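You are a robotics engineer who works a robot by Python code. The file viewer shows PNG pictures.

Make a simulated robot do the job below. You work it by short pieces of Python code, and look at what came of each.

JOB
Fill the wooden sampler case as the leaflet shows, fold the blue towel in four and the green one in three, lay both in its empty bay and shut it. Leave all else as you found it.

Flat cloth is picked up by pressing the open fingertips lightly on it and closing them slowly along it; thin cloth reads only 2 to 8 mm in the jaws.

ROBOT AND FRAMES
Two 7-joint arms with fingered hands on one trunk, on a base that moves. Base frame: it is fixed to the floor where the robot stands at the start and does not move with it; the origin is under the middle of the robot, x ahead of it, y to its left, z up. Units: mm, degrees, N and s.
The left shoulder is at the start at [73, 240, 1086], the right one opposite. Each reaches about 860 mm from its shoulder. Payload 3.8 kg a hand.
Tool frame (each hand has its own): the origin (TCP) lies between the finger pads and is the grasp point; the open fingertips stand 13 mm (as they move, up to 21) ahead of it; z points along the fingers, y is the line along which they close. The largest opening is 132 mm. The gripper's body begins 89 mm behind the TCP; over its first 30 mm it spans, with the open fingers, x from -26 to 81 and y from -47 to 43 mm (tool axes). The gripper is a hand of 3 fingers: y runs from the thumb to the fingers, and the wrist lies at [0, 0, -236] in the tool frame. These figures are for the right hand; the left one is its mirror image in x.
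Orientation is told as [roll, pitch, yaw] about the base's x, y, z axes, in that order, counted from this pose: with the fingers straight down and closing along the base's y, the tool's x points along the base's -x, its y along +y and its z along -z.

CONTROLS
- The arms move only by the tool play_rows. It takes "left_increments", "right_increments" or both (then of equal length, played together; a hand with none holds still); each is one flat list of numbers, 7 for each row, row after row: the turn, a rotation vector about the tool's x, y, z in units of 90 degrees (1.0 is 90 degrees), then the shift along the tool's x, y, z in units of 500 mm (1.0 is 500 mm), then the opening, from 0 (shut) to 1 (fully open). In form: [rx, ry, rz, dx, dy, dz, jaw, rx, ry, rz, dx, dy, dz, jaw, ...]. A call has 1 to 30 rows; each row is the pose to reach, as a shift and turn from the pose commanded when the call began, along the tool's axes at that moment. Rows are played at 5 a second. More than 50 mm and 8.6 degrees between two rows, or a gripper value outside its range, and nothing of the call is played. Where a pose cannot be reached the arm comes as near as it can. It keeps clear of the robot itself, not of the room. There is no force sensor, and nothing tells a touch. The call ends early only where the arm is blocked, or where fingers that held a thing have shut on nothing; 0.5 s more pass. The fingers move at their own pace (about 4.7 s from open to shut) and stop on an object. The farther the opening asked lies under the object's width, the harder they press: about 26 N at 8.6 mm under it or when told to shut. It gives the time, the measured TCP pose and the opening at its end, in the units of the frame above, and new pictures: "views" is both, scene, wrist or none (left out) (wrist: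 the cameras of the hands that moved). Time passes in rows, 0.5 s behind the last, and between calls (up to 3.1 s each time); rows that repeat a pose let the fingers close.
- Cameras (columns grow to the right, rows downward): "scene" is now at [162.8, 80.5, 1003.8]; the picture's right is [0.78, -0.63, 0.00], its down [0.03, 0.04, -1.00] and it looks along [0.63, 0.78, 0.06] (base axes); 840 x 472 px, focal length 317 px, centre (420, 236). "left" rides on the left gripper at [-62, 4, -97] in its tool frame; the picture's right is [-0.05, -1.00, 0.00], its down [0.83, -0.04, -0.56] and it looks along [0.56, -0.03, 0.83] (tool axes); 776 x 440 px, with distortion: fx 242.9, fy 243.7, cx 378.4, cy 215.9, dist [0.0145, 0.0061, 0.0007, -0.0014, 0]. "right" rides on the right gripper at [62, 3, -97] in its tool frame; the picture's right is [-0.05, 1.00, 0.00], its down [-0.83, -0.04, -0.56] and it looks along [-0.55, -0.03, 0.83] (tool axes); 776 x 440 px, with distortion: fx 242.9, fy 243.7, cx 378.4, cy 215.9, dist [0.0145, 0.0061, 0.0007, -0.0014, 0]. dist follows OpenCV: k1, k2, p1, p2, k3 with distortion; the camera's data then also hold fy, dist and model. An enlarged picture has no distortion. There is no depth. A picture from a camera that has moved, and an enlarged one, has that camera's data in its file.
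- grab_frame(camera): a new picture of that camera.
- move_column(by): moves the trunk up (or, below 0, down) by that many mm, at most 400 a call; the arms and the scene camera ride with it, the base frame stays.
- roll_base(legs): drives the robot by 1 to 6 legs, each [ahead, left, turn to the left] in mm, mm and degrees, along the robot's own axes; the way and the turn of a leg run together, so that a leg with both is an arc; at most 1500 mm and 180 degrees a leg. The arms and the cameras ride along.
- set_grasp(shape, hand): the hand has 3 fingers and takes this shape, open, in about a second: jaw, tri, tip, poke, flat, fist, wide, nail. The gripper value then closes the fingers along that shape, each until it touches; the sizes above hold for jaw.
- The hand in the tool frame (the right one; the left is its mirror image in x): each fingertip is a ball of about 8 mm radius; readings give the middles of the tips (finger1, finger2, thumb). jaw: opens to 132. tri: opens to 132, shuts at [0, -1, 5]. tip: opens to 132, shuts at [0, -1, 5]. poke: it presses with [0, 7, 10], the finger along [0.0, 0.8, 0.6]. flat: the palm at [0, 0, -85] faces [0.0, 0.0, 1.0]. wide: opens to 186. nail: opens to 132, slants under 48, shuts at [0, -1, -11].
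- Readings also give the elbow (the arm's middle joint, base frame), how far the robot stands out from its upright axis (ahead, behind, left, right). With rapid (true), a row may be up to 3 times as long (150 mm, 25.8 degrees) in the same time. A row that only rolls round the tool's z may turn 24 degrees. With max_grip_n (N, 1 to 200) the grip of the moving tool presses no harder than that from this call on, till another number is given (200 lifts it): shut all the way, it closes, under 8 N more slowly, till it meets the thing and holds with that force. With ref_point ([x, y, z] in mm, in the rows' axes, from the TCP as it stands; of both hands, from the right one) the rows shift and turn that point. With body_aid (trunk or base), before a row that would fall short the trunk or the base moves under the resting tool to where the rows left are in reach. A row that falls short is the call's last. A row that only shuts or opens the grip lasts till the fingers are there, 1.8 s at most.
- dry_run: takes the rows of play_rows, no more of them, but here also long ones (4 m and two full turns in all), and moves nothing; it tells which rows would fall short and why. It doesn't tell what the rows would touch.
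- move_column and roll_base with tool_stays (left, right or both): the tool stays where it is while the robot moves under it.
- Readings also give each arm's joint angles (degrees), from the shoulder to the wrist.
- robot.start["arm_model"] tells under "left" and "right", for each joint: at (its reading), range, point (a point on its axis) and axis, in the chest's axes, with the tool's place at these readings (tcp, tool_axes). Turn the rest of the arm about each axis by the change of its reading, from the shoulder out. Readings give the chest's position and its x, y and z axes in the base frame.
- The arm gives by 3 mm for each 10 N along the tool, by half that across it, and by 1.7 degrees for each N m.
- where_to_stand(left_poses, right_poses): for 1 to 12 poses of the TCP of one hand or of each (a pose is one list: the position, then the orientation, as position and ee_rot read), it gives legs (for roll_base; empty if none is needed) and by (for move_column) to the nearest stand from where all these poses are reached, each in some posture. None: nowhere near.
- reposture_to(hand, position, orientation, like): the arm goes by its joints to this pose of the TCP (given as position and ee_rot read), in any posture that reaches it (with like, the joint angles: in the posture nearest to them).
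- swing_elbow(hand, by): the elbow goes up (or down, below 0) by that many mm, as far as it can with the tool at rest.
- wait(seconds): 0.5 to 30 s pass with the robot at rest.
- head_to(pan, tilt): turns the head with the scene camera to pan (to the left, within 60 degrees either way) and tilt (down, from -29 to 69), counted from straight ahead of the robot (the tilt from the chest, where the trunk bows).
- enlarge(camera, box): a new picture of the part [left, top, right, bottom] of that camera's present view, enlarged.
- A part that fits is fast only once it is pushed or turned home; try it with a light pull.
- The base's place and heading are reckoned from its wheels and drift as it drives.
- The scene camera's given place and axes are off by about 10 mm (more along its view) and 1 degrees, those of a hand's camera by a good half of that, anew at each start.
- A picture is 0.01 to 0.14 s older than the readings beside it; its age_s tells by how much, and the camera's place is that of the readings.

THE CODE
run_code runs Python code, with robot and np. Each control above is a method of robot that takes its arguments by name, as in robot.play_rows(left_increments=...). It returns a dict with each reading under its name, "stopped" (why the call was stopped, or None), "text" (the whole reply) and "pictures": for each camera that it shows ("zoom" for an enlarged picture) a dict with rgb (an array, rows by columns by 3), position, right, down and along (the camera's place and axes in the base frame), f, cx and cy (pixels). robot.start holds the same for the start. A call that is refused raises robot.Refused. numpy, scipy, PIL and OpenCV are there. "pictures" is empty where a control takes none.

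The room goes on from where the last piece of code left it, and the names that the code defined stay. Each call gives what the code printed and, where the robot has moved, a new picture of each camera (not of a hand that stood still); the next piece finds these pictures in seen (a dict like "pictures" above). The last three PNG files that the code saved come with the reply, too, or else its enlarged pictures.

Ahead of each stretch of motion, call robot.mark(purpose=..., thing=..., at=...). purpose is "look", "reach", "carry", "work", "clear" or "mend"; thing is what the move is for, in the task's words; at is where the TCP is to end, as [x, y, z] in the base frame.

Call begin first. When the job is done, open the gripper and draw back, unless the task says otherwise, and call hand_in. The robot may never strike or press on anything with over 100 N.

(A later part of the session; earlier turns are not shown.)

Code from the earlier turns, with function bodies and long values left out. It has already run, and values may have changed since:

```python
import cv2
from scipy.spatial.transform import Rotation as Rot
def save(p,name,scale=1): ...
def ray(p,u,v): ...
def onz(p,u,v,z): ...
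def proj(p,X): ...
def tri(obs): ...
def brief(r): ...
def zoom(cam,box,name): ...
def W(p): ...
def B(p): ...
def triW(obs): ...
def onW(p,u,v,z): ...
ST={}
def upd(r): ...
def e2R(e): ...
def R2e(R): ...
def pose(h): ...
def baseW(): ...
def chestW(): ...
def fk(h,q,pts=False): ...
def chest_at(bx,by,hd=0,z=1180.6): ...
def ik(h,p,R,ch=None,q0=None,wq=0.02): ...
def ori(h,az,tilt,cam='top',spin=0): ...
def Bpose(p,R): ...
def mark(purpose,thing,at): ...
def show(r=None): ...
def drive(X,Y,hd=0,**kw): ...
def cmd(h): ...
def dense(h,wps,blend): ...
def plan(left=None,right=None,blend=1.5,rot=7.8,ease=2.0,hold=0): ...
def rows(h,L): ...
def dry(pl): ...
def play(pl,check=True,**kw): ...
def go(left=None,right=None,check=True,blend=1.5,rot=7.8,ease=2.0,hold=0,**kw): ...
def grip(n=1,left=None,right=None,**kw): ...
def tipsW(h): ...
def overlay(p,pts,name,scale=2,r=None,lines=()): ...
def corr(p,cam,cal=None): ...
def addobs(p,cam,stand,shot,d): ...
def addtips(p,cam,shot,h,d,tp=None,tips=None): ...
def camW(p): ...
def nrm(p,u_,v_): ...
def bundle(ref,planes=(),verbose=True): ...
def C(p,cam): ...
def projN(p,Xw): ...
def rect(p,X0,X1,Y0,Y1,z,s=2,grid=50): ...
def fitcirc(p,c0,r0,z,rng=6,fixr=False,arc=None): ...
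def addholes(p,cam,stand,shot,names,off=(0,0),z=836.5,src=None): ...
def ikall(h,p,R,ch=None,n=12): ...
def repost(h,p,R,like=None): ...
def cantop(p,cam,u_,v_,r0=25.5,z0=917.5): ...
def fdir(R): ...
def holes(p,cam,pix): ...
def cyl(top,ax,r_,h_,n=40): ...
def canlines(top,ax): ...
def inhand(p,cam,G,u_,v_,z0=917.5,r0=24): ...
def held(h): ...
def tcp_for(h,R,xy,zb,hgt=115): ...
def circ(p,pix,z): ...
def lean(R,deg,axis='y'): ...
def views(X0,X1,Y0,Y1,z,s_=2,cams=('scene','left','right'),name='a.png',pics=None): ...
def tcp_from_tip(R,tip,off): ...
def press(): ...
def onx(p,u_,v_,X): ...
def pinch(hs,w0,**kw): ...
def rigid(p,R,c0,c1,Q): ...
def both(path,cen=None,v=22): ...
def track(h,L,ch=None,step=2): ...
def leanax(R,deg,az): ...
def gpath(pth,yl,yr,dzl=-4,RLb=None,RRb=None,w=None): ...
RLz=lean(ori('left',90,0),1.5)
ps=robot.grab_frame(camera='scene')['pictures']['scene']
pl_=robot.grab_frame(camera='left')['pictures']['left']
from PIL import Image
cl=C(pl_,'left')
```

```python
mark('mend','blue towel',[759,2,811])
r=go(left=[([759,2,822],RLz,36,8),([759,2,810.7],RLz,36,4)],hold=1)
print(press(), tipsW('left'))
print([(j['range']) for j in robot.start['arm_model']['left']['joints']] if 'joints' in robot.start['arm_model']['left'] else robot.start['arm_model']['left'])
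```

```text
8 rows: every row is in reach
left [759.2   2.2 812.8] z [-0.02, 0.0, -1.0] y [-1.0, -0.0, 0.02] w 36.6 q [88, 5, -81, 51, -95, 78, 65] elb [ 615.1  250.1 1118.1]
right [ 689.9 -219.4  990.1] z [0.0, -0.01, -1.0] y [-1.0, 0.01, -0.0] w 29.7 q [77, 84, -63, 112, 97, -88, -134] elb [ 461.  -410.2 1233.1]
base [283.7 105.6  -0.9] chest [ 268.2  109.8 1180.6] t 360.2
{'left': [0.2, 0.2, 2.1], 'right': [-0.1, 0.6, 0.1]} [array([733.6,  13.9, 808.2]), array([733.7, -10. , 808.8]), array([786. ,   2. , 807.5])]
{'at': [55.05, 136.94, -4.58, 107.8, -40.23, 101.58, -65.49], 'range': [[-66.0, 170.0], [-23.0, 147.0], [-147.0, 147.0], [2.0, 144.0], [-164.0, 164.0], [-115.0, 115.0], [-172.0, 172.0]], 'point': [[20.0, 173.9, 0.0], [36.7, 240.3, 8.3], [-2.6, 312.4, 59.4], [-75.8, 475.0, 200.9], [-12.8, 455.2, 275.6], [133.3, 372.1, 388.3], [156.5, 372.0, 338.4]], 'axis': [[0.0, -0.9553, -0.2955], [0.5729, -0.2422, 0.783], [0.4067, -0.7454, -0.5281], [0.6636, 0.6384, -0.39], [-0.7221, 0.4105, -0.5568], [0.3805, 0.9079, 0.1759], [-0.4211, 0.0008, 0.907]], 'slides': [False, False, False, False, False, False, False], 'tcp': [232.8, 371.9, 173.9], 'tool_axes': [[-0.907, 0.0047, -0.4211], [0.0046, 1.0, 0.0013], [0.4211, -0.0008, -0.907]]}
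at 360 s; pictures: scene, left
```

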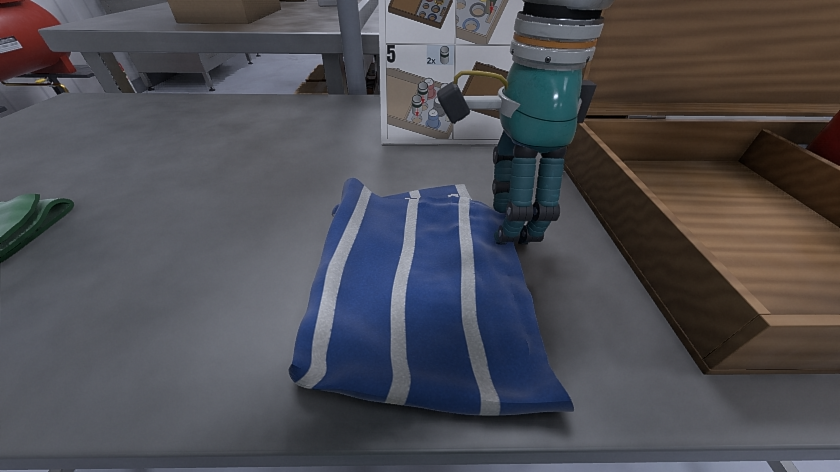

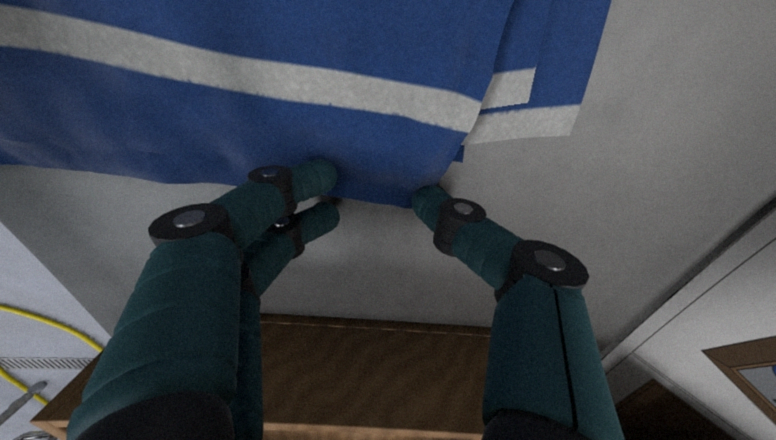

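```python
pinch(['left'],36)
r=go(left=[([752,8,835],RLz,0,10),([735,20,875],RLz,0,16)])
```

```text
left [759.3   2.5 810.9] z [-0.03, 0.0, -1.0] y [-1.0, -0.0, 0.03] w 6.9 q [88, 5, -81, 51, -95, 78, 64] elb [ 614.6  249.3 1117. ]
right [ 690.1 -219.6  990.6] z [0.0, -0.01, -1.0] y [-1.0, 0.01, -0.0] w 29.7 q [77, 84, -63, 112, 97, -88, -134] elb [ 460.8 -411.  1232.9]
base [283.6 105.6  -0.9] chest [ 268.4  109.7 1180.6] t 362.5
{'left': [0.3, 0.5, 0.2], 'right': [0.1, 0.4, 0.6]} {'left': [[-12.3, 7.8, 3.0], [11.6, 2.3, 1.1], [-0.3, -3.9, -1.3]]}
8 rows: every row is in reach
left [735.7  20.9 874.4] z [-0.03, 0.0, -1.0] y [-1.0, -0.0, 0.03] w 1.7 q [92, 15, -79, 70, -93, 83, 74] elb [ 632.9  295.4 1153. ]
right [ 690.2 -219.6  990.4] z [0.0, -0.01, -1.0] y [-1.0, 0.01, -0.0] w 29.7 q [77, 84, -63, 112, 97, -88, -134] elb [ 460.8 -411.  1232.9]
base [283.6 105.6  -0.9] chest [ 268.5  109.7 1180.5] t 364.5
at 365 s; pictures: scene, left
```

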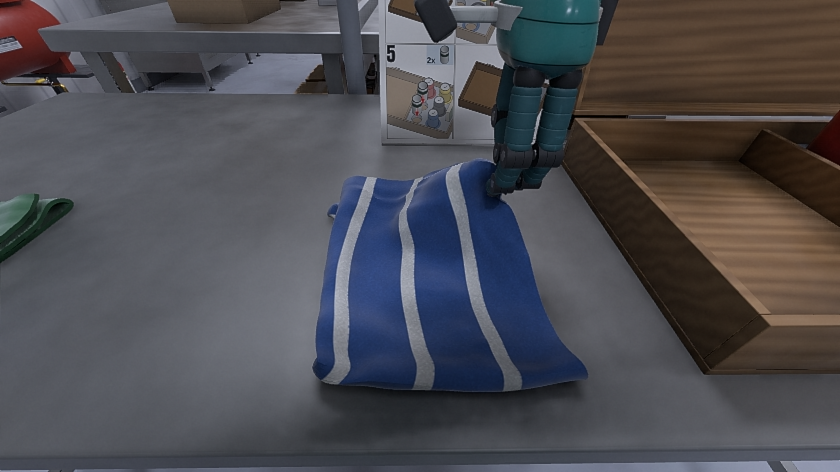

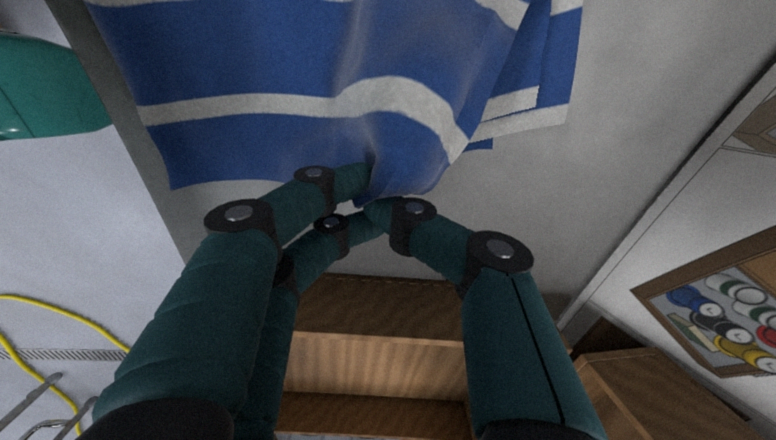

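```python
RRz=lean(ori('right',-90,0),1.5)
mark('mend','blue towel',[790,10,880])
r=go(left=[([680,70,935],ori('left',100,0),0,28),([640,130,955],ori('left',115,0),0,28),([630,150,955],ori('left',120,0),0,28)],
     right=[([720,-190,980],None,32,30),([770,-70,930],None,34,30),([790,0,885],RRz,36,25)])
```

```text
14 rows: every row is in reach
left [629.7 150.4 954.2] z [0.0, 0.0, -1.0] y [-0.87, -0.5, -0.0] w 1.7 q [91, 44, -74, 118, -90, 88, 124] elb [ 621.5  448.9 1203.1]
right [790.    1.  884.8] z [-0.02, -0.0, -1.0] y [-1.0, 0.0, 0.02] w 34.0 q [83, 39, -73, 81, 85, -86, -123] elb [ 610.9 -231.7 1152. ]
base [283.6 105.6  -0.9] chest [ 268.2  109.6 1180.8] t 367.7
at 368 s; pictures: scene, right, left
```

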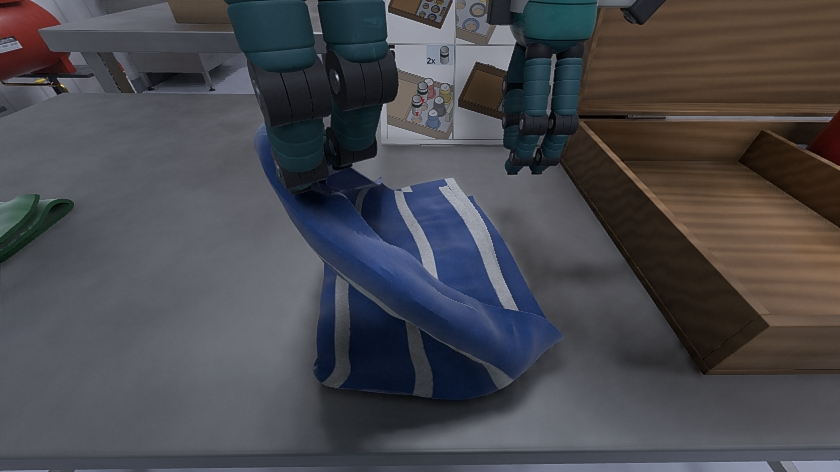

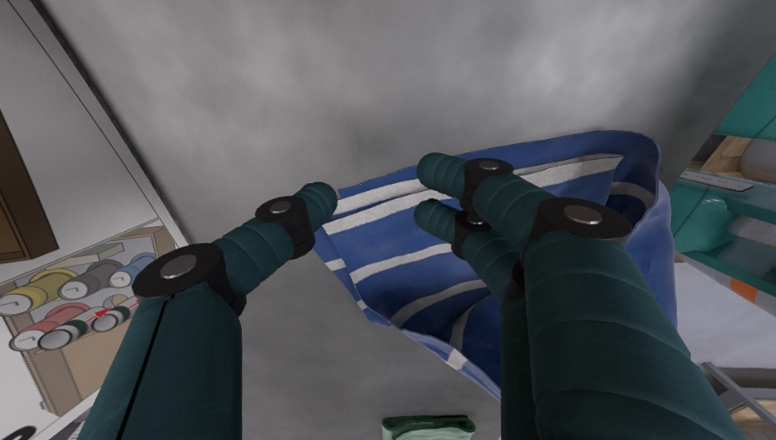

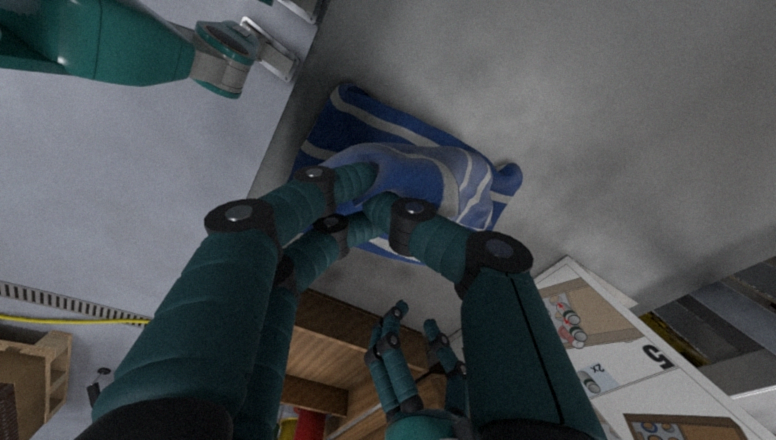

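```python
cr=C(seen['right'],'right'); cs=C(seen['scene'],'scene')
a=rect(cr,580,900,-40,220,806,2.6); b=rect(cs,580,900,-40,220,803,2.6)
Image.fromarray(np.hstack([a,b])).save('r.png')
z=zoom('right',[290,100,690,330],'z1.png'); z=zoom('scene',[340,160,600,360],'z2.png')
```

```text
at 368 s; pictures: r.png, z1.png, z2.png
```

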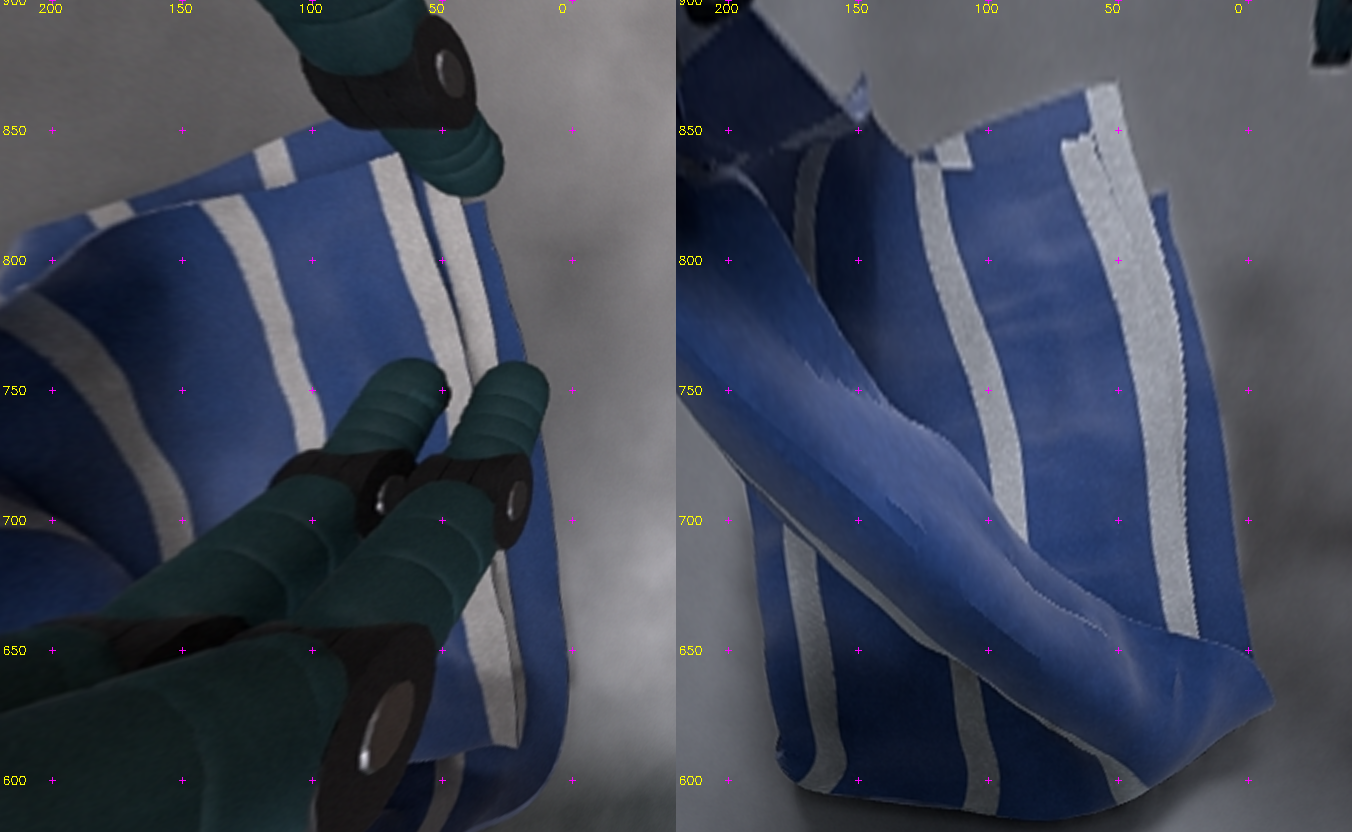

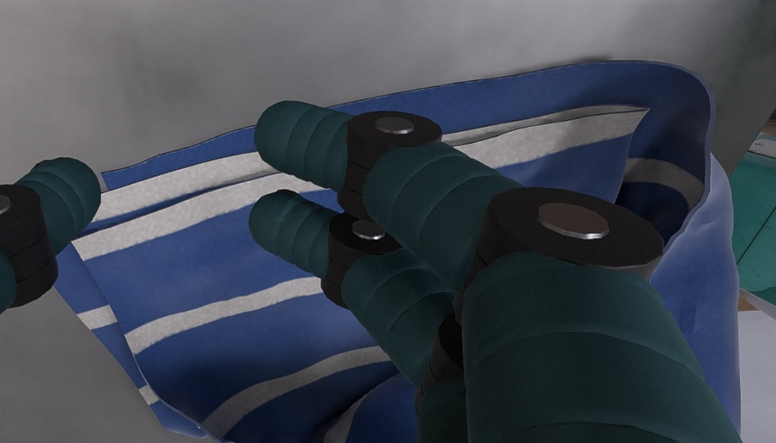

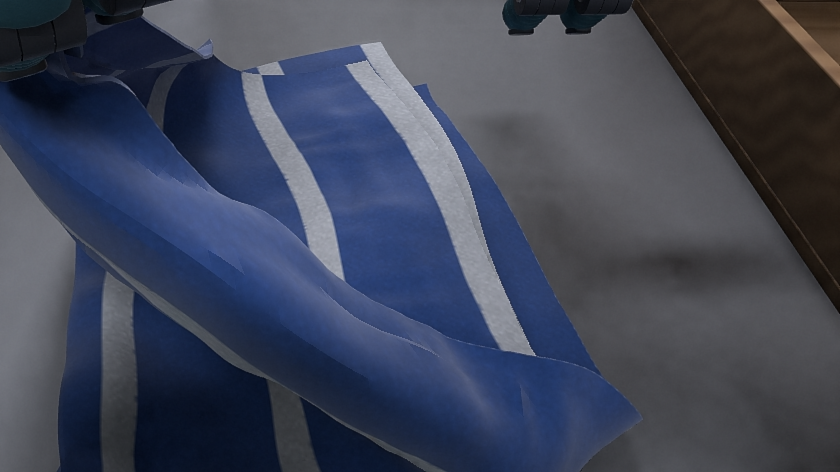

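```python
def level(R,deg=1.5): return R@Rot.from_euler('x',deg,degrees=True).as_matrix()
print(np.round(RRz,3), np.round(level(ori('right',-90,0),1.5),3))
print(np.round(RLz,3), np.round(level(ori('left',90,0),1.5),3))
```

```text
[[ 0. -1. -0.]
 [-1. -0.  0.]
 [-0.  0. -1.]] [[ 0. -1.  0.]
 [-1. -0.  0.]
 [ 0. -0. -1.]]
[[-0. -1. -0.]
 [-1.  0.  0.]
 [ 0.  0. -1.]] [[-0. -1.  0.]
 [-1.  0. -0.]
 [ 0. -0. -1.]]
at 368 s; pictures: none, as the robot has not moved
```

```python
for sg in (1.5,-1.5):
    print(sg, np.degrees(Rot.from_matrix(RRz.T@level(ori('right',-90,0),sg)).magnitude()), np.degrees(Rot.from_matrix(RLz.T@level(ori('left',90,0),sg)).magnitude()))
sgn=1.5 if np.degrees(Rot.from_matrix(RRz.T@level(ori('right',-90,0),1.5)).magnitude())<0.1 else -1.5
def lev(h,az): return level(ori(h,az,0),sgn)
mark('mend','blue towel',[846,82,817])
r=go(right=[([825,55,868],ori('right',-135,0),32,25),([846,82,838],lev('right',-160),32,15)])
cr=C(seen['right'],'right')
Image.fromarray(rect(cr,760,900,0,170,807,4)).save('r.png'); print(tipsW('right'))
```

```text
1.5 3.0000000000000004 3.0000000000000004
-1.5 9.184588695951346e-17 9.184588695951346e-17
11 rows: every row is in reach
left [629.6 150.2 954.3] z [0.0, 0.0, -1.0] y [-0.87, -0.5, -0.0] w 1.7 q [91, 44, -74, 118, -90, 88, 124] elb [ 621.4  447.8 1202.9]
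right [845.6  82.3 837.8] z [-0.01, 0.02, -1.0] y [-0.34, 0.94, 0.02] w 31.0 q [84, 17, -71, 48, 81, -81, -64] elb [ 622.  -113.9 1120. ]
base [283.6 105.6  -0.9] chest [ 267.9  109.6 1181. ] t 370.8
[array([825.9, 100.8, 833.2]), array([848.8, 108.2, 832.6]), array([854.3,  58.6, 833.2])]
at 371 s; pictures: scene, right, r.png
```

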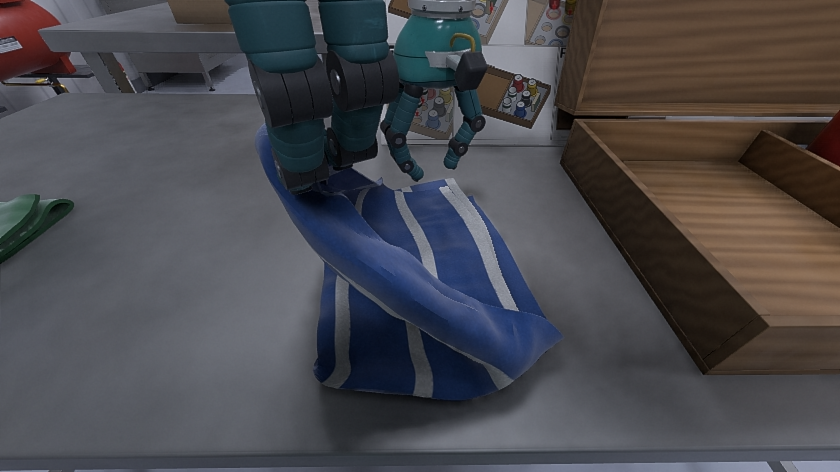

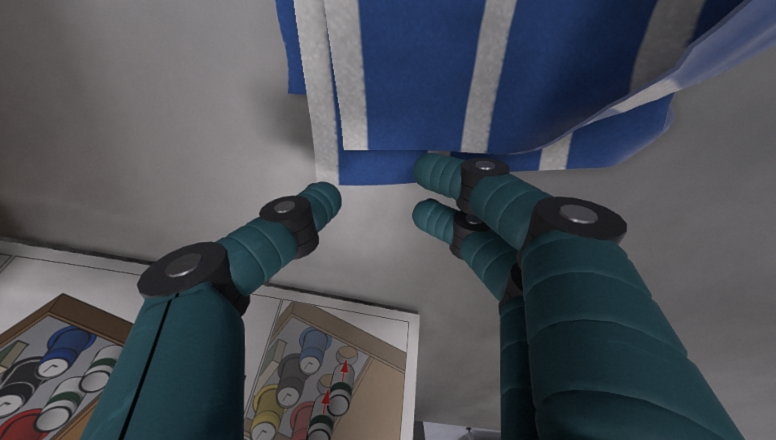

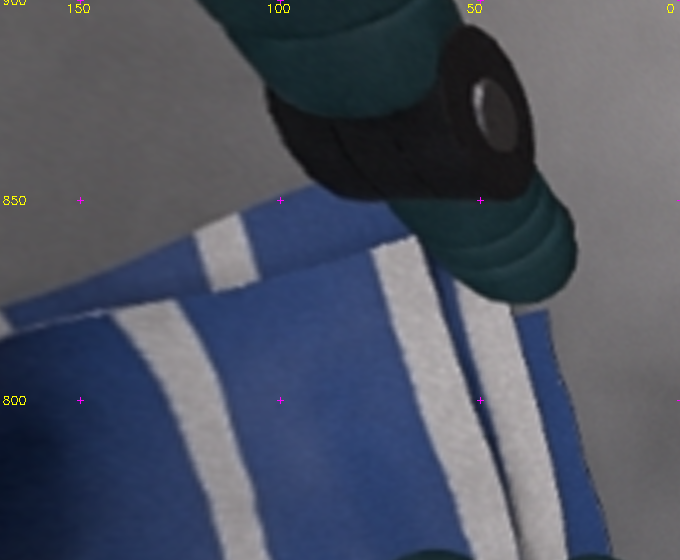

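```python
cr=C(seen['right'],'right')
for uv in [(316,182),(339,185),(343,150),(289,93),(306,94),(415,182),(540,170)]:
    print(uv, np.round(onW(cr,*uv,807),1))
```

```text
(316, 182) [860.6  52.3 807. ]
(339, 185) [858.9  64.8 807. ]
(343, 150) [838.8  62.9 807. ]
(289, 93) [820.1  34.6 807. ]
(306, 94) [818.3  41.8 807. ]
(415, 182) [845.5 104.9 807. ]
(540, 170) [820.2 167.4 807. ]
at 371 s; pictures: none, as the robot has not moved
```

```python
Rr=lev('right',-160)
r=go(right=[([842,86,826],Rr,33,8),([842,86,816.8],Rr,33,4)],hold=1); print(press())
pinch(['right'],33)
r=go(right=[([838,96,845],Rr,0,12),([825,125,872],Rr,0,18)])
```

```text
7 rows: every row is in reach
left [629.4 150.2 954.3] z [0.0, 0.0, -1.0] y [-0.87, -0.5, -0.0] w 1.7 q [91, 44, -74, 118, -90, 88, 124] elb [ 621.7  449.  1202.9]
right [842.2  86.2 818.4] z [-0.0, 0.02, -1.0] y [-0.34, 0.94, 0.02] w 31.4 q [83, 16, -72, 46, 80, -80, -65] elb [ 618.4 -108.  1110. ]
base [283.6 105.6  -0.9] chest [ 267.5  109.4 1181. ] t 372.2
{'left': [-0.6, 0.2, -0.7], 'right': [0.2, 0.2, 1.6]}
left [629.8 150.2 955.1] z [0.0, 0.0, -1.0] y [-0.87, -0.5, -0.0] w 1.7 q [91, 44, -74, 118, -90, 88, 124] elb [ 621.7  449.  1202.9]
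right [842.1  86.1 816.6] z [-0.01, 0.02, -1.0] y [-0.34, 0.94, 0.02] w 0.0 q [83, 16, -72, 46, 80, -80, -65] elb [ 618.2 -108.1 1109.1]
base [283.6 105.6  -0.9] chest [ 268.1  109.5 1180.9] t 375.4
{'left': [-0.2, 0.2, 0.1], 'right': [0.1, 0.1, -0.2]} {'right': [[12.1, -0.5, 3.1], [-11.2, -6.7, 0.9], [-0.8, 2.5, -0.5]]}
7 rows: every row is in reach
left [630.  150.3 954.7] z [0.0, 0.0, -1.0] y [-0.87, -0.5, -0.0] w 1.7 q [92, 44, -74, 118, -90, 88, 124] elb [ 622.6  448.7 1203. ]
right [825.2 125.8 872.4] z [-0.01, 0.02, -1.0] y [-0.34, 0.94, 0.02] w 0.0 q [89, 16, -72, 53, 83, -84, -57] elb [ 625.5  -98.4 1139.1]
base [283.6 105.6  -0.9] chest [ 268.9  109.6 1180.6] t 377.4
at 377 s; pictures: scene, right
```

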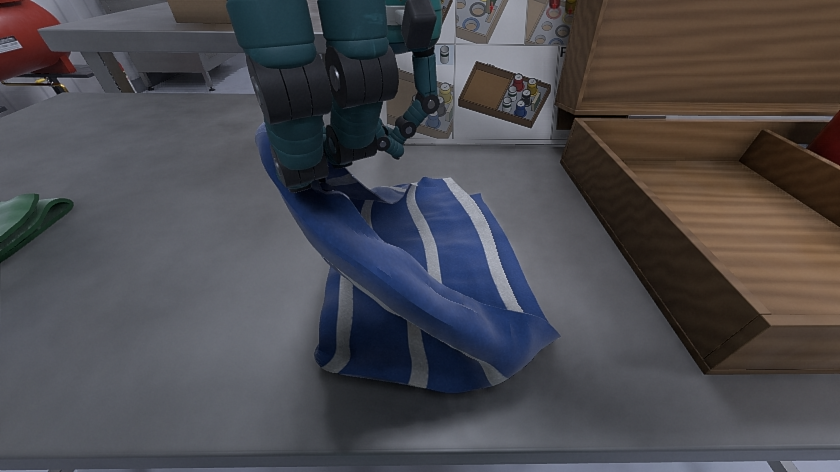

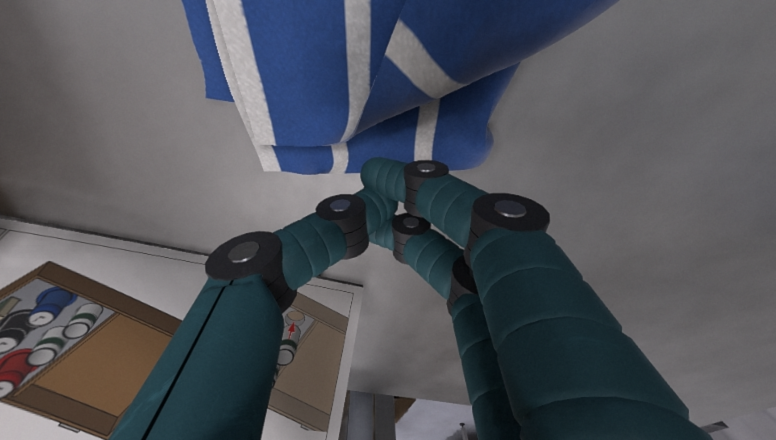

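```python
cr=C(seen['right'],'right'); cs=C(seen['scene'],'scene')
a=rect(cr,680,900,-20,160,806,3.6); b=rect(cs,680,900,-20,160,803,3.6)
Image.fromarray(np.hstack([a,b])).save('r.png')
z=zoom('right',[150,0,450,190],'z1.png')
for uv in [(206,98),(234,102),(203,63),(222,68),(182,3),(204,3),(263,170),(254,145)]:
    print(uv, np.round(onW(cr,*uv,807),1))
```

```text
(206, 98) [823.7  24.4 807. ]
(234, 102) [821.3  39.3 807. ]
(203, 63) [806.1  24.7 807. ]
(222, 68) [805.5  33.9 807. ]
(182, 3) [783.5  18.4 807. ]
(204, 3) [780.3  28.  807. ]
(263, 170) [860.2  56.2 807. ]
(254, 145) [844.1  50.3 807. ]
at 378 s; pictures: r.png, z1.png
```

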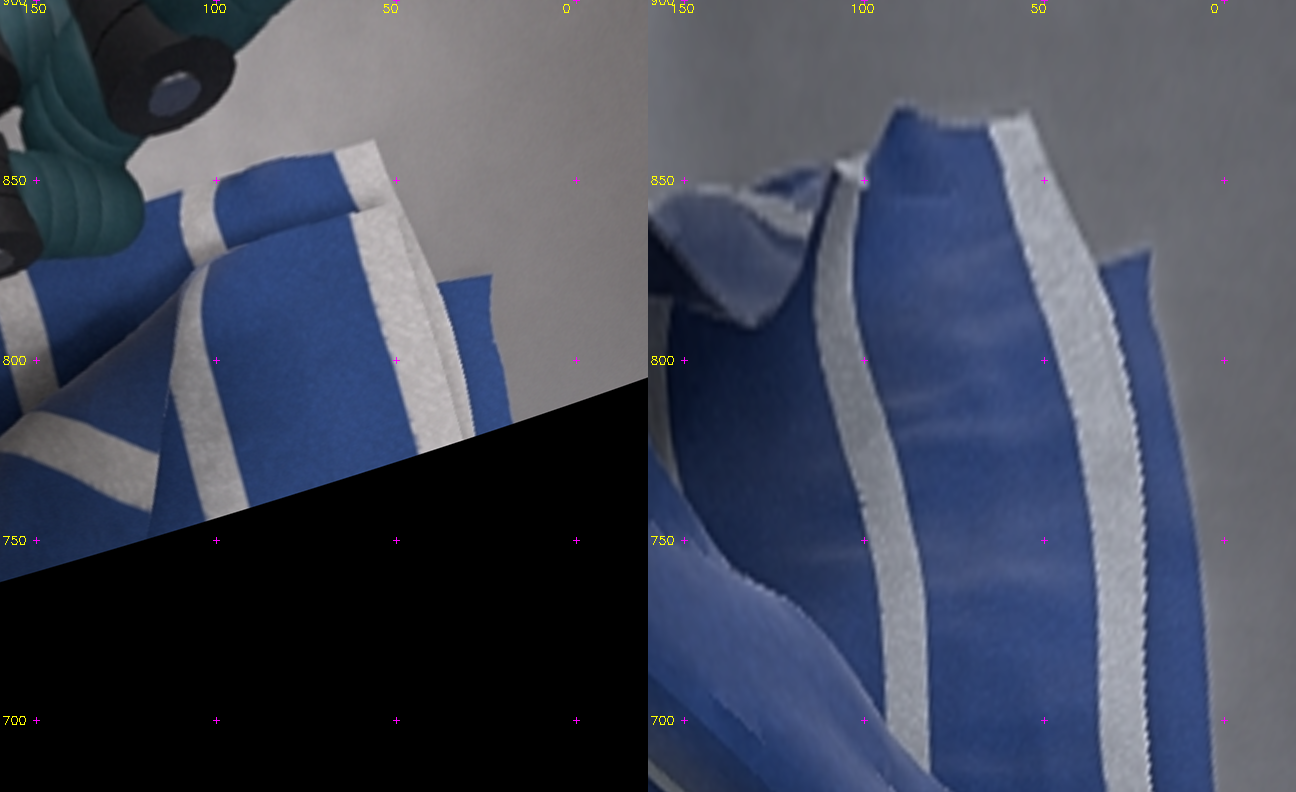

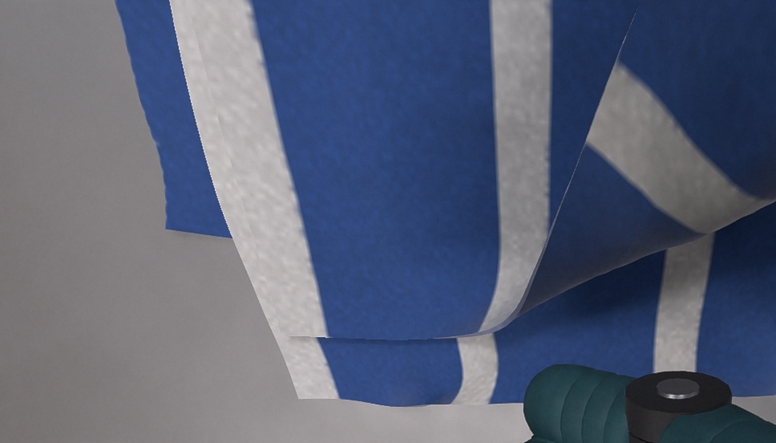

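```python
Rr=lev('right',-164)
r=go(right=[([845,95,845],Rr,34,12),([847,91,826],Rr,36,8),([847,91,815.2],Rr,36,4)],hold=1); print(press(), tipsW('right'))
```

```text
12 rows: every row is in reach
left [629.6 150.3 954.6] z [0.0, 0.0, -1.0] y [-0.87, -0.5, -0.0] w 1.7 q [92, 44, -74, 118, -90, 88, 124] elb [ 622.6  448.7 1203. ]
right [846.6  91.  817. ] z [-0.01, 0.02, -1.0] y [-0.28, 0.96, 0.02] w 37.0 q [84, 14, -72, 42, 80, -79, -62] elb [ 618.   -95.7 1111.1]
base [283.6 105.6  -0.9] chest [ 268.4  109.6 1180.7] t 380.4
{'left': [-0.4, 0.3, -0.4], 'right': [-0.4, -0.0, 1.8]} [array([828.8, 112.1, 812.3]), array([851.3, 119.5, 812.3]), array([854.1,  65.1, 812.6])]
at 380 s; pictures: scene, right
```

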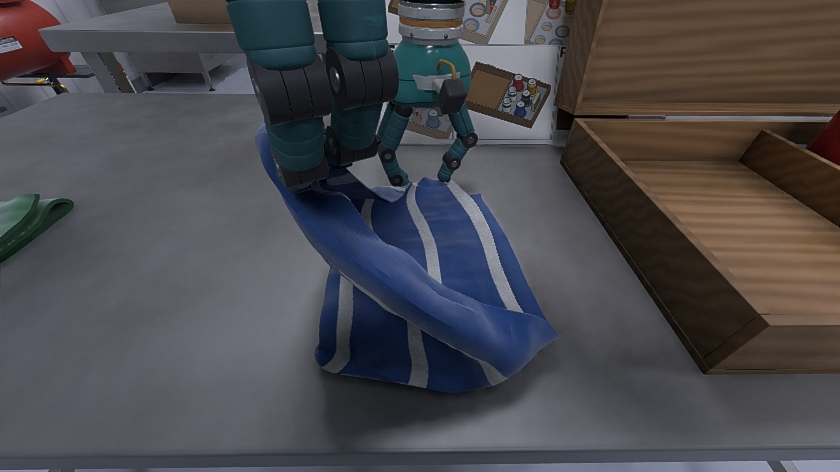

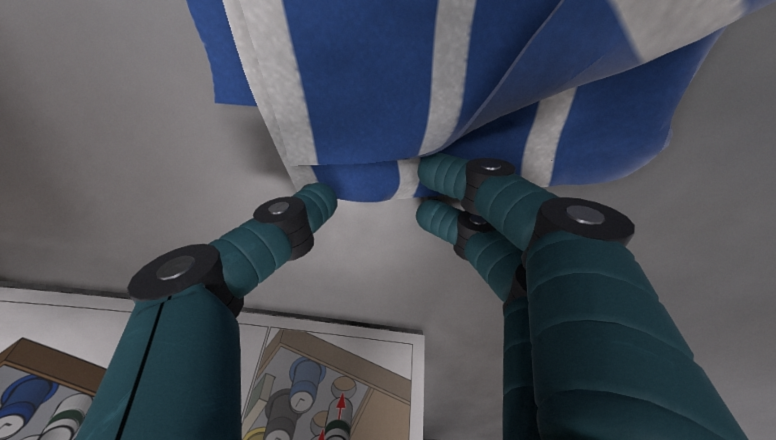

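```python
def pinch2(hs,w0,dz=1.2,**kw):
    ws=list(np.arange(w0-4,14,-4))+[0,0,0]
    pl={h:[(cmd(h)[0]-np.array([0,0,dz*min(1,(i+1)/3)]),cmd(h)[1],w/132) for i,w in enumerate(ws)] for h in hs}
    r=play(pl,False,**kw); show(r); print(press(),{h:ST[h+'_fingertips'] for h in hs}); return r
pinch2(['right'],36)
if ST['right_gripper_width']>1:
    r=go(right=[([843,100,840],Rr,0,10),([830,125,868],Rr,0,18)])
```

```text
left [629.9 150.3 955.1] z [0.0, 0.0, -1.0] y [-0.87, -0.5, -0.0] w 1.7 q [92, 44, -73, 118, -89, 88, 124] elb [ 622.6  448.7 1203. ]
right [846.7  91.5 814.4] z [-0.01, 0.02, -1.0] y [-0.28, 0.96, 0.03] w 0.0 q [84, 14, -72, 42, 80, -79, -62] elb [ 618.1  -95.7 1109. ]
base [283.6 105.6  -0.9] chest [ 268.9  109.6 1180.5] t 383.6
{'left': [-0.1, 0.3, 0.1], 'right': [-0.3, 0.5, 0.4]} {'right': [[12.0, -5.3, 1.0], [-12.0, -1.3, 2.5], [0.1, 3.3, 0.2]]}
at 384 s; pictures: scene, right
```

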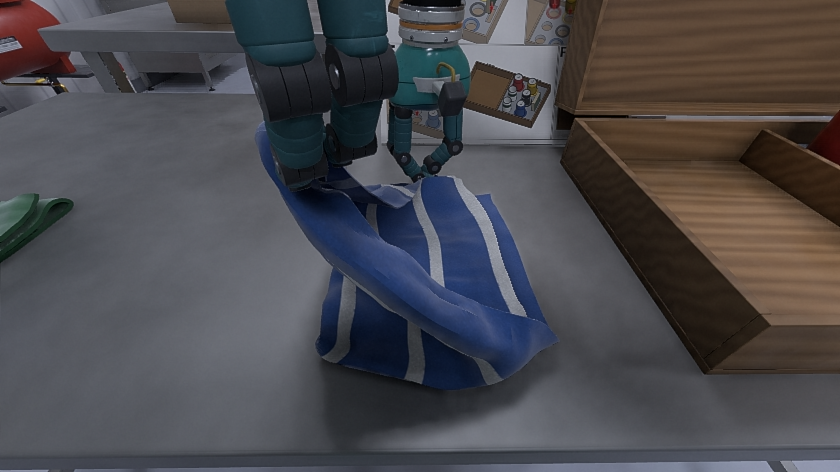

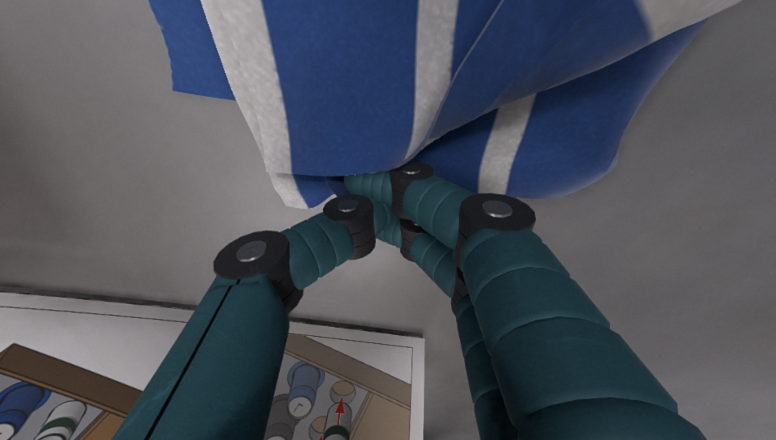

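```python
cr=C(seen['right'],'right'); cs=C(seen['scene'],'scene')
a=rect(cr,680,900,-20,160,806,3.6); b=rect(cs,680,900,-20,160,803,3.6)
Image.fromarray(np.hstack([a,b])).save('r.png')
z=zoom('right',[140,0,540,260],'z1.png')
for uv in [(173,91),(234,100),(168,45),(216,48),(150,2),(201,2)]:
    print(uv, np.round(onW(cr,*uv,807),1))
```

```text
(173, 91) [821.9  12.6 807. ]
(234, 100) [820.1  32.7 807. ]
(168, 45) [808.1  14.5 807. ]
(216, 48) [805.3  29.  807. ]
(150, 2) [798.2  12.4 807. ]
(201, 2) [794.6  26.6 807. ]
at 384 s; pictures: r.png, z1.png
```

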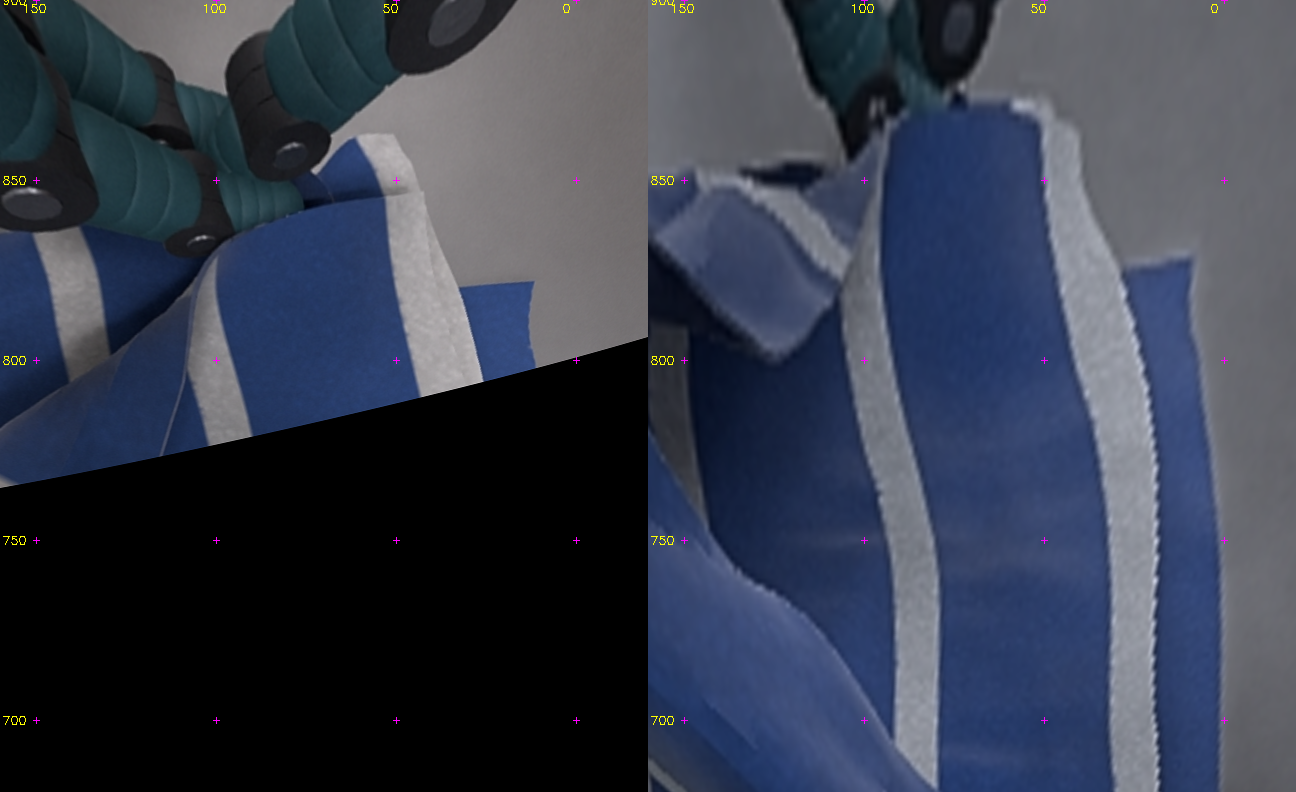

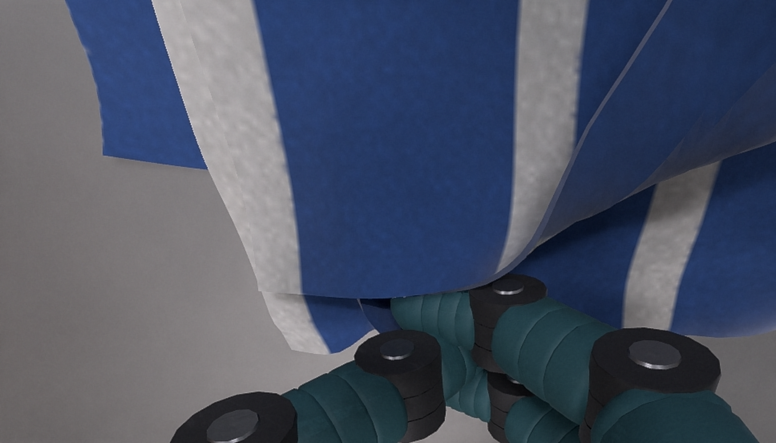

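```python
r=go(right=[([848,94,832],Rr,0,8),([845,102,850],Rr,0,12)])
```

```text
6 rows: every row is in reach
left [629.9 150.2 954.7] z [0.0, 0.0, -1.0] y [-0.87, -0.5, -0.0] w 1.7 q [92, 44, -74, 118, -90, 88, 124] elb [ 622.6  448.7 1203. ]
right [845.  102.2 850.5] z [-0.01, 0.02, -1.0] y [-0.28, 0.96, 0.03] w 0.0 q [86, 15, -71, 46, 81, -83, -60] elb [ 623.   -96.8 1127.2]
base [283.6 105.6  -0.9] chest [ 268.9  109.6 1180.6] t 385.5
at 386 s; pictures: scene, right
```

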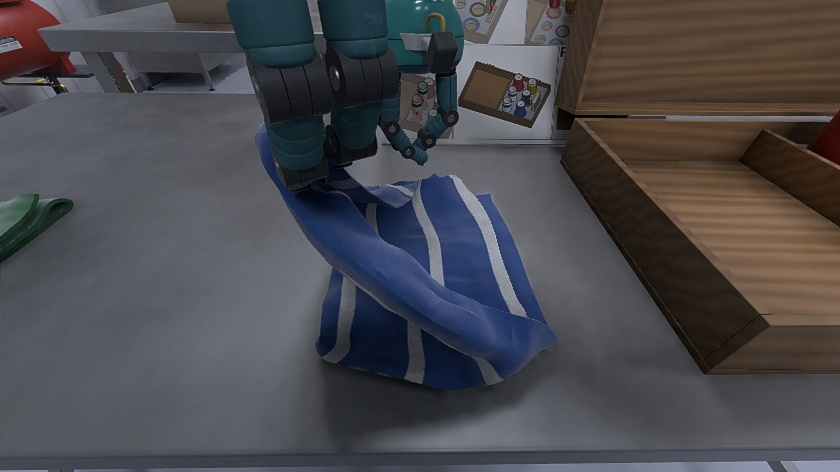

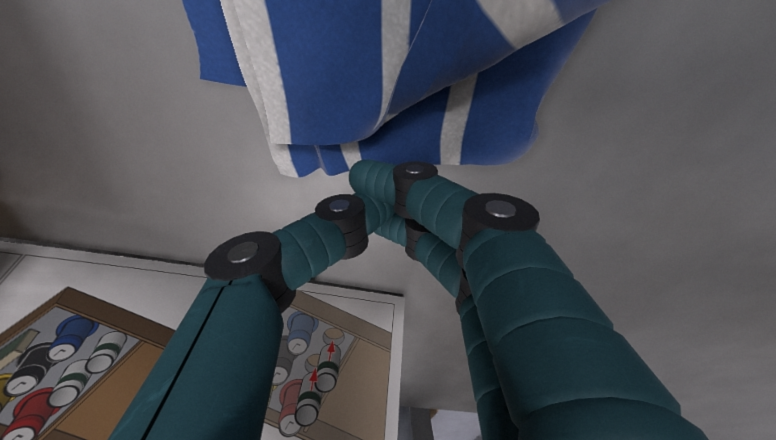

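```python
Rr=level(ori('right',-68,0),-2.3)
mark('mend','blue towel',[792,13,816])
r=go(right=[([820,55,858],ori('right',-115,0),20,25),([792,13,836],Rr,31,15)])
print(tipsW('right'))
```

```text
15 rows: every row is in reach
left [629.9 150.3 954.7] z [0.0, 0.0, -1.0] y [-0.87, -0.5, -0.0] w 1.7 q [91, 44, -74, 118, -90, 88, 124] elb [ 621.4  448.8 1203.1]
right [791.7  13.4 835.7] z [-0.04, -0.02, -1.0] y [-0.93, -0.37, 0.04] w 29.4 q [81, 34, -76, 75, 83, -82, -146] elb [ 614.3 -208.8 1129.1]
base [283.6 105.6  -0.9] chest [ 268.4  109.6 1181. ] t 389.1
[array([775.3,  -6. , 830.6]), array([765.7,  16. , 831.4]), array([813.9,  22.1, 830.6])]
at 389 s; pictures: scene, right
```

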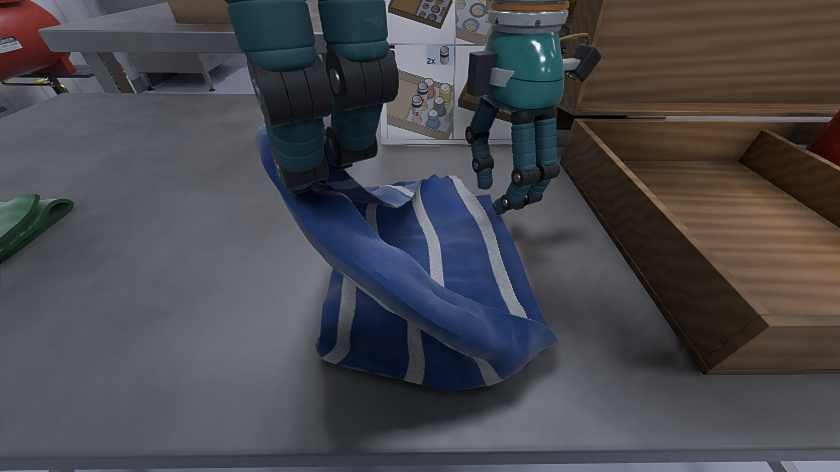

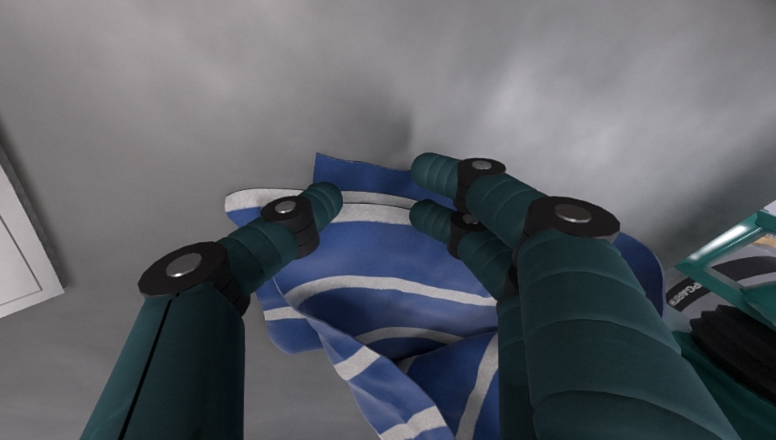

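```python
cr=C(seen['right'],'right')
im=rect(cr,720,880,-30,90,806.5,6,grid=10000)
for t in tipsW('right'):
    cv2.circle(im,(int((90-t[1])*6),int((880-t[0])*6)),48,(255,0,0),1); cv2.circle(im,(int((90-t[1])*6),int((880-t[0])*6)),3,(255,0,0),-1)
Image.fromarray(im).save('r.png')
```

```text
at 389 s; pictures: r.png
```

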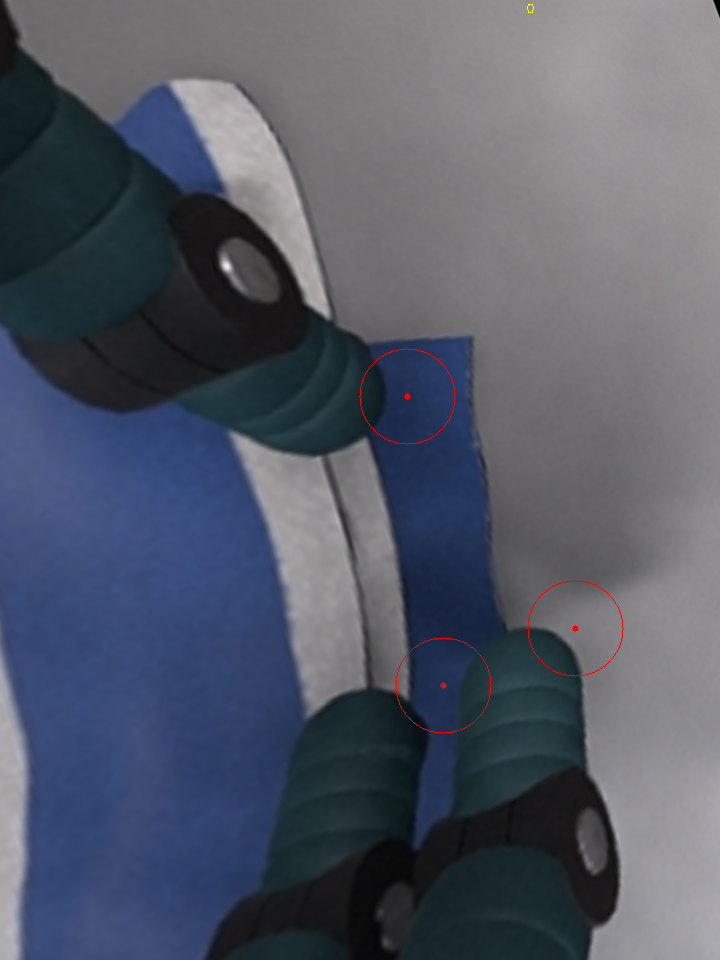

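```python
r=go(right=[([790.5,11.8,824],Rr,34,7),([790.5,11.8,815.0],Rr,34,4)],hold=1); print(press(), tipsW('right'))
pinch2(['right'],34,dz=1.0)
```

```text
7 rows: every row is in reach
left [629.5 150.5 954. ] z [0.0, 0.0, -1.0] y [-0.87, -0.5, -0.0] w 1.7 q [91, 44, -74, 118, -90, 88, 124] elb [ 621.4  448.8 1203.1]
right [791.5  13.2 818.7] z [-0.03, -0.01, -1.0] y [-0.93, -0.37, 0.03] w 33.3 q [80, 33, -77, 74, 82, -80, -146] elb [ 611.1 -208.1 1119.8]
base [283.7 105.6  -0.9] chest [ 267.7  109.9 1181. ] t 390.6
{'left': [-0.5, 0.5, -1.0], 'right': [1.0, 1.4, 3.7]} [array([772.7,  -7.2, 813.9]), array([762.9,  14.9, 814.8]), array([814.1,  22.4, 813.8])]
left [629.8 150.3 954.9] z [0.0, 0.0, -1.0] y [-0.87, -0.5, -0.0] w 1.7 q [91, 44, -74, 118, -90, 88, 124] elb [ 621.4  448.8 1203.1]
right [790.4  12.3 815.6] z [-0.04, -0.02, -1.0] y [-0.93, -0.37, 0.04] w 10.9 q [80, 33, -77, 73, 82, -80, -147] elb [ 611.4 -207.2 1118. ]
base [283.6 105.6  -0.9] chest [ 268.   109.8 1180.9] t 392.9
{'left': [-0.2, 0.3, -0.1], 'right': [-0.1, 0.5, 1.6]} {'right': [[11.7, 6.2, 2.3], [-12.2, 8.7, 3.1], [0.0, -5.1, -0.2]]}
at 393 s; pictures: scene, right
```

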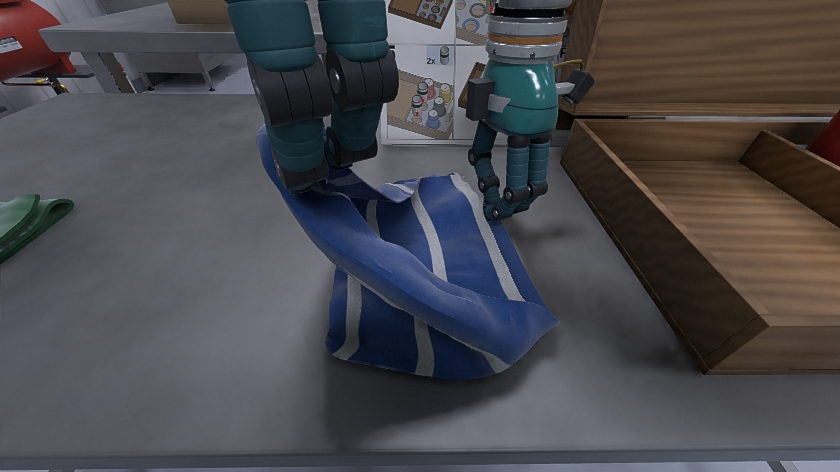

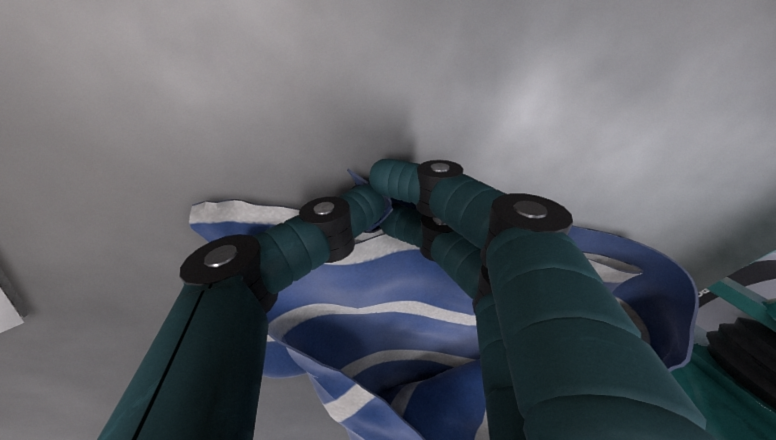

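```python
r=go(right=[([790,2,835],Rr,0,8),([785,-25,880],ori('right',-85,0),0,15)])
```

```text
9 rows: every row is in reach
left [630.  150.3 954.9] z [0.0, 0.0, -1.0] y [-0.87, -0.5, -0.0] w 1.7 q [92, 44, -74, 118, -90, 88, 124] elb [ 622.6  448.7 1203.2]
right [784.7 -24.2 880.1] z [-0.0, -0.0, -1.0] y [-1.0, -0.09, 0.0] w 8.6 q [82, 44, -74, 86, 85, -83, -128] elb [ 602.  -257.3 1155. ]
base [283.6 105.6  -0.9] chest [ 268.6  109.6 1180.7] t 395.2
at 395 s; pictures: scene, right
```

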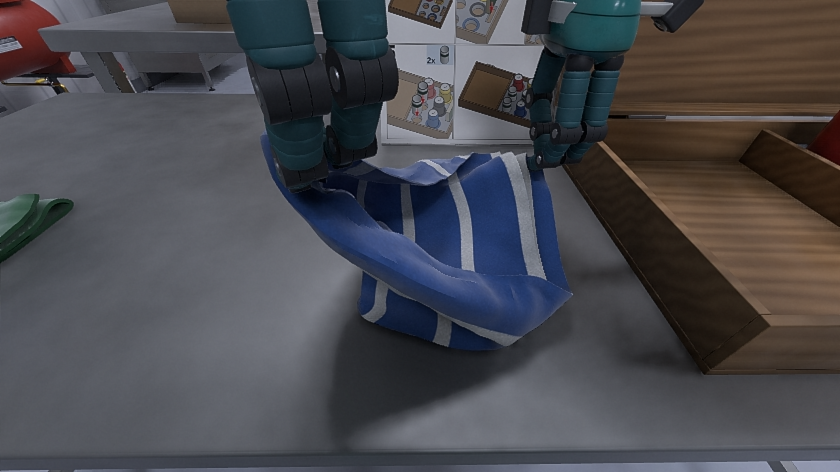

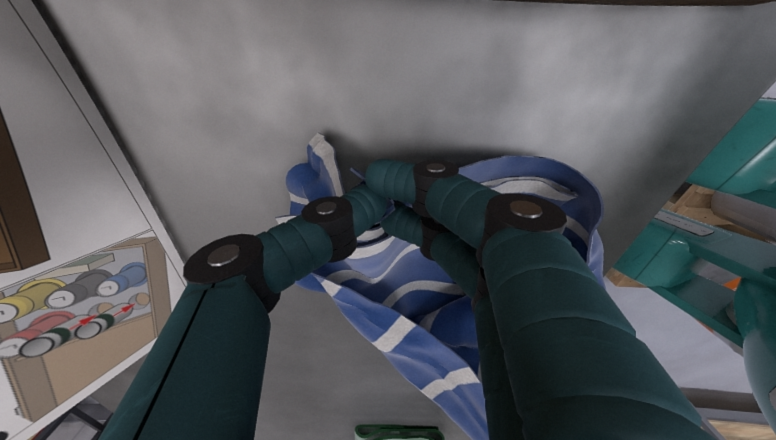

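```python
z=zoom('right',[270,120,470,290],'z1.png'); z=zoom('scene',[460,110,620,220],'z2.png')
p=robot.grab_frame(camera='left')['pictures']['left']; save(p,'l.png')
```

```text
at 395 s; pictures: z1.png, z2.png, l.png
```

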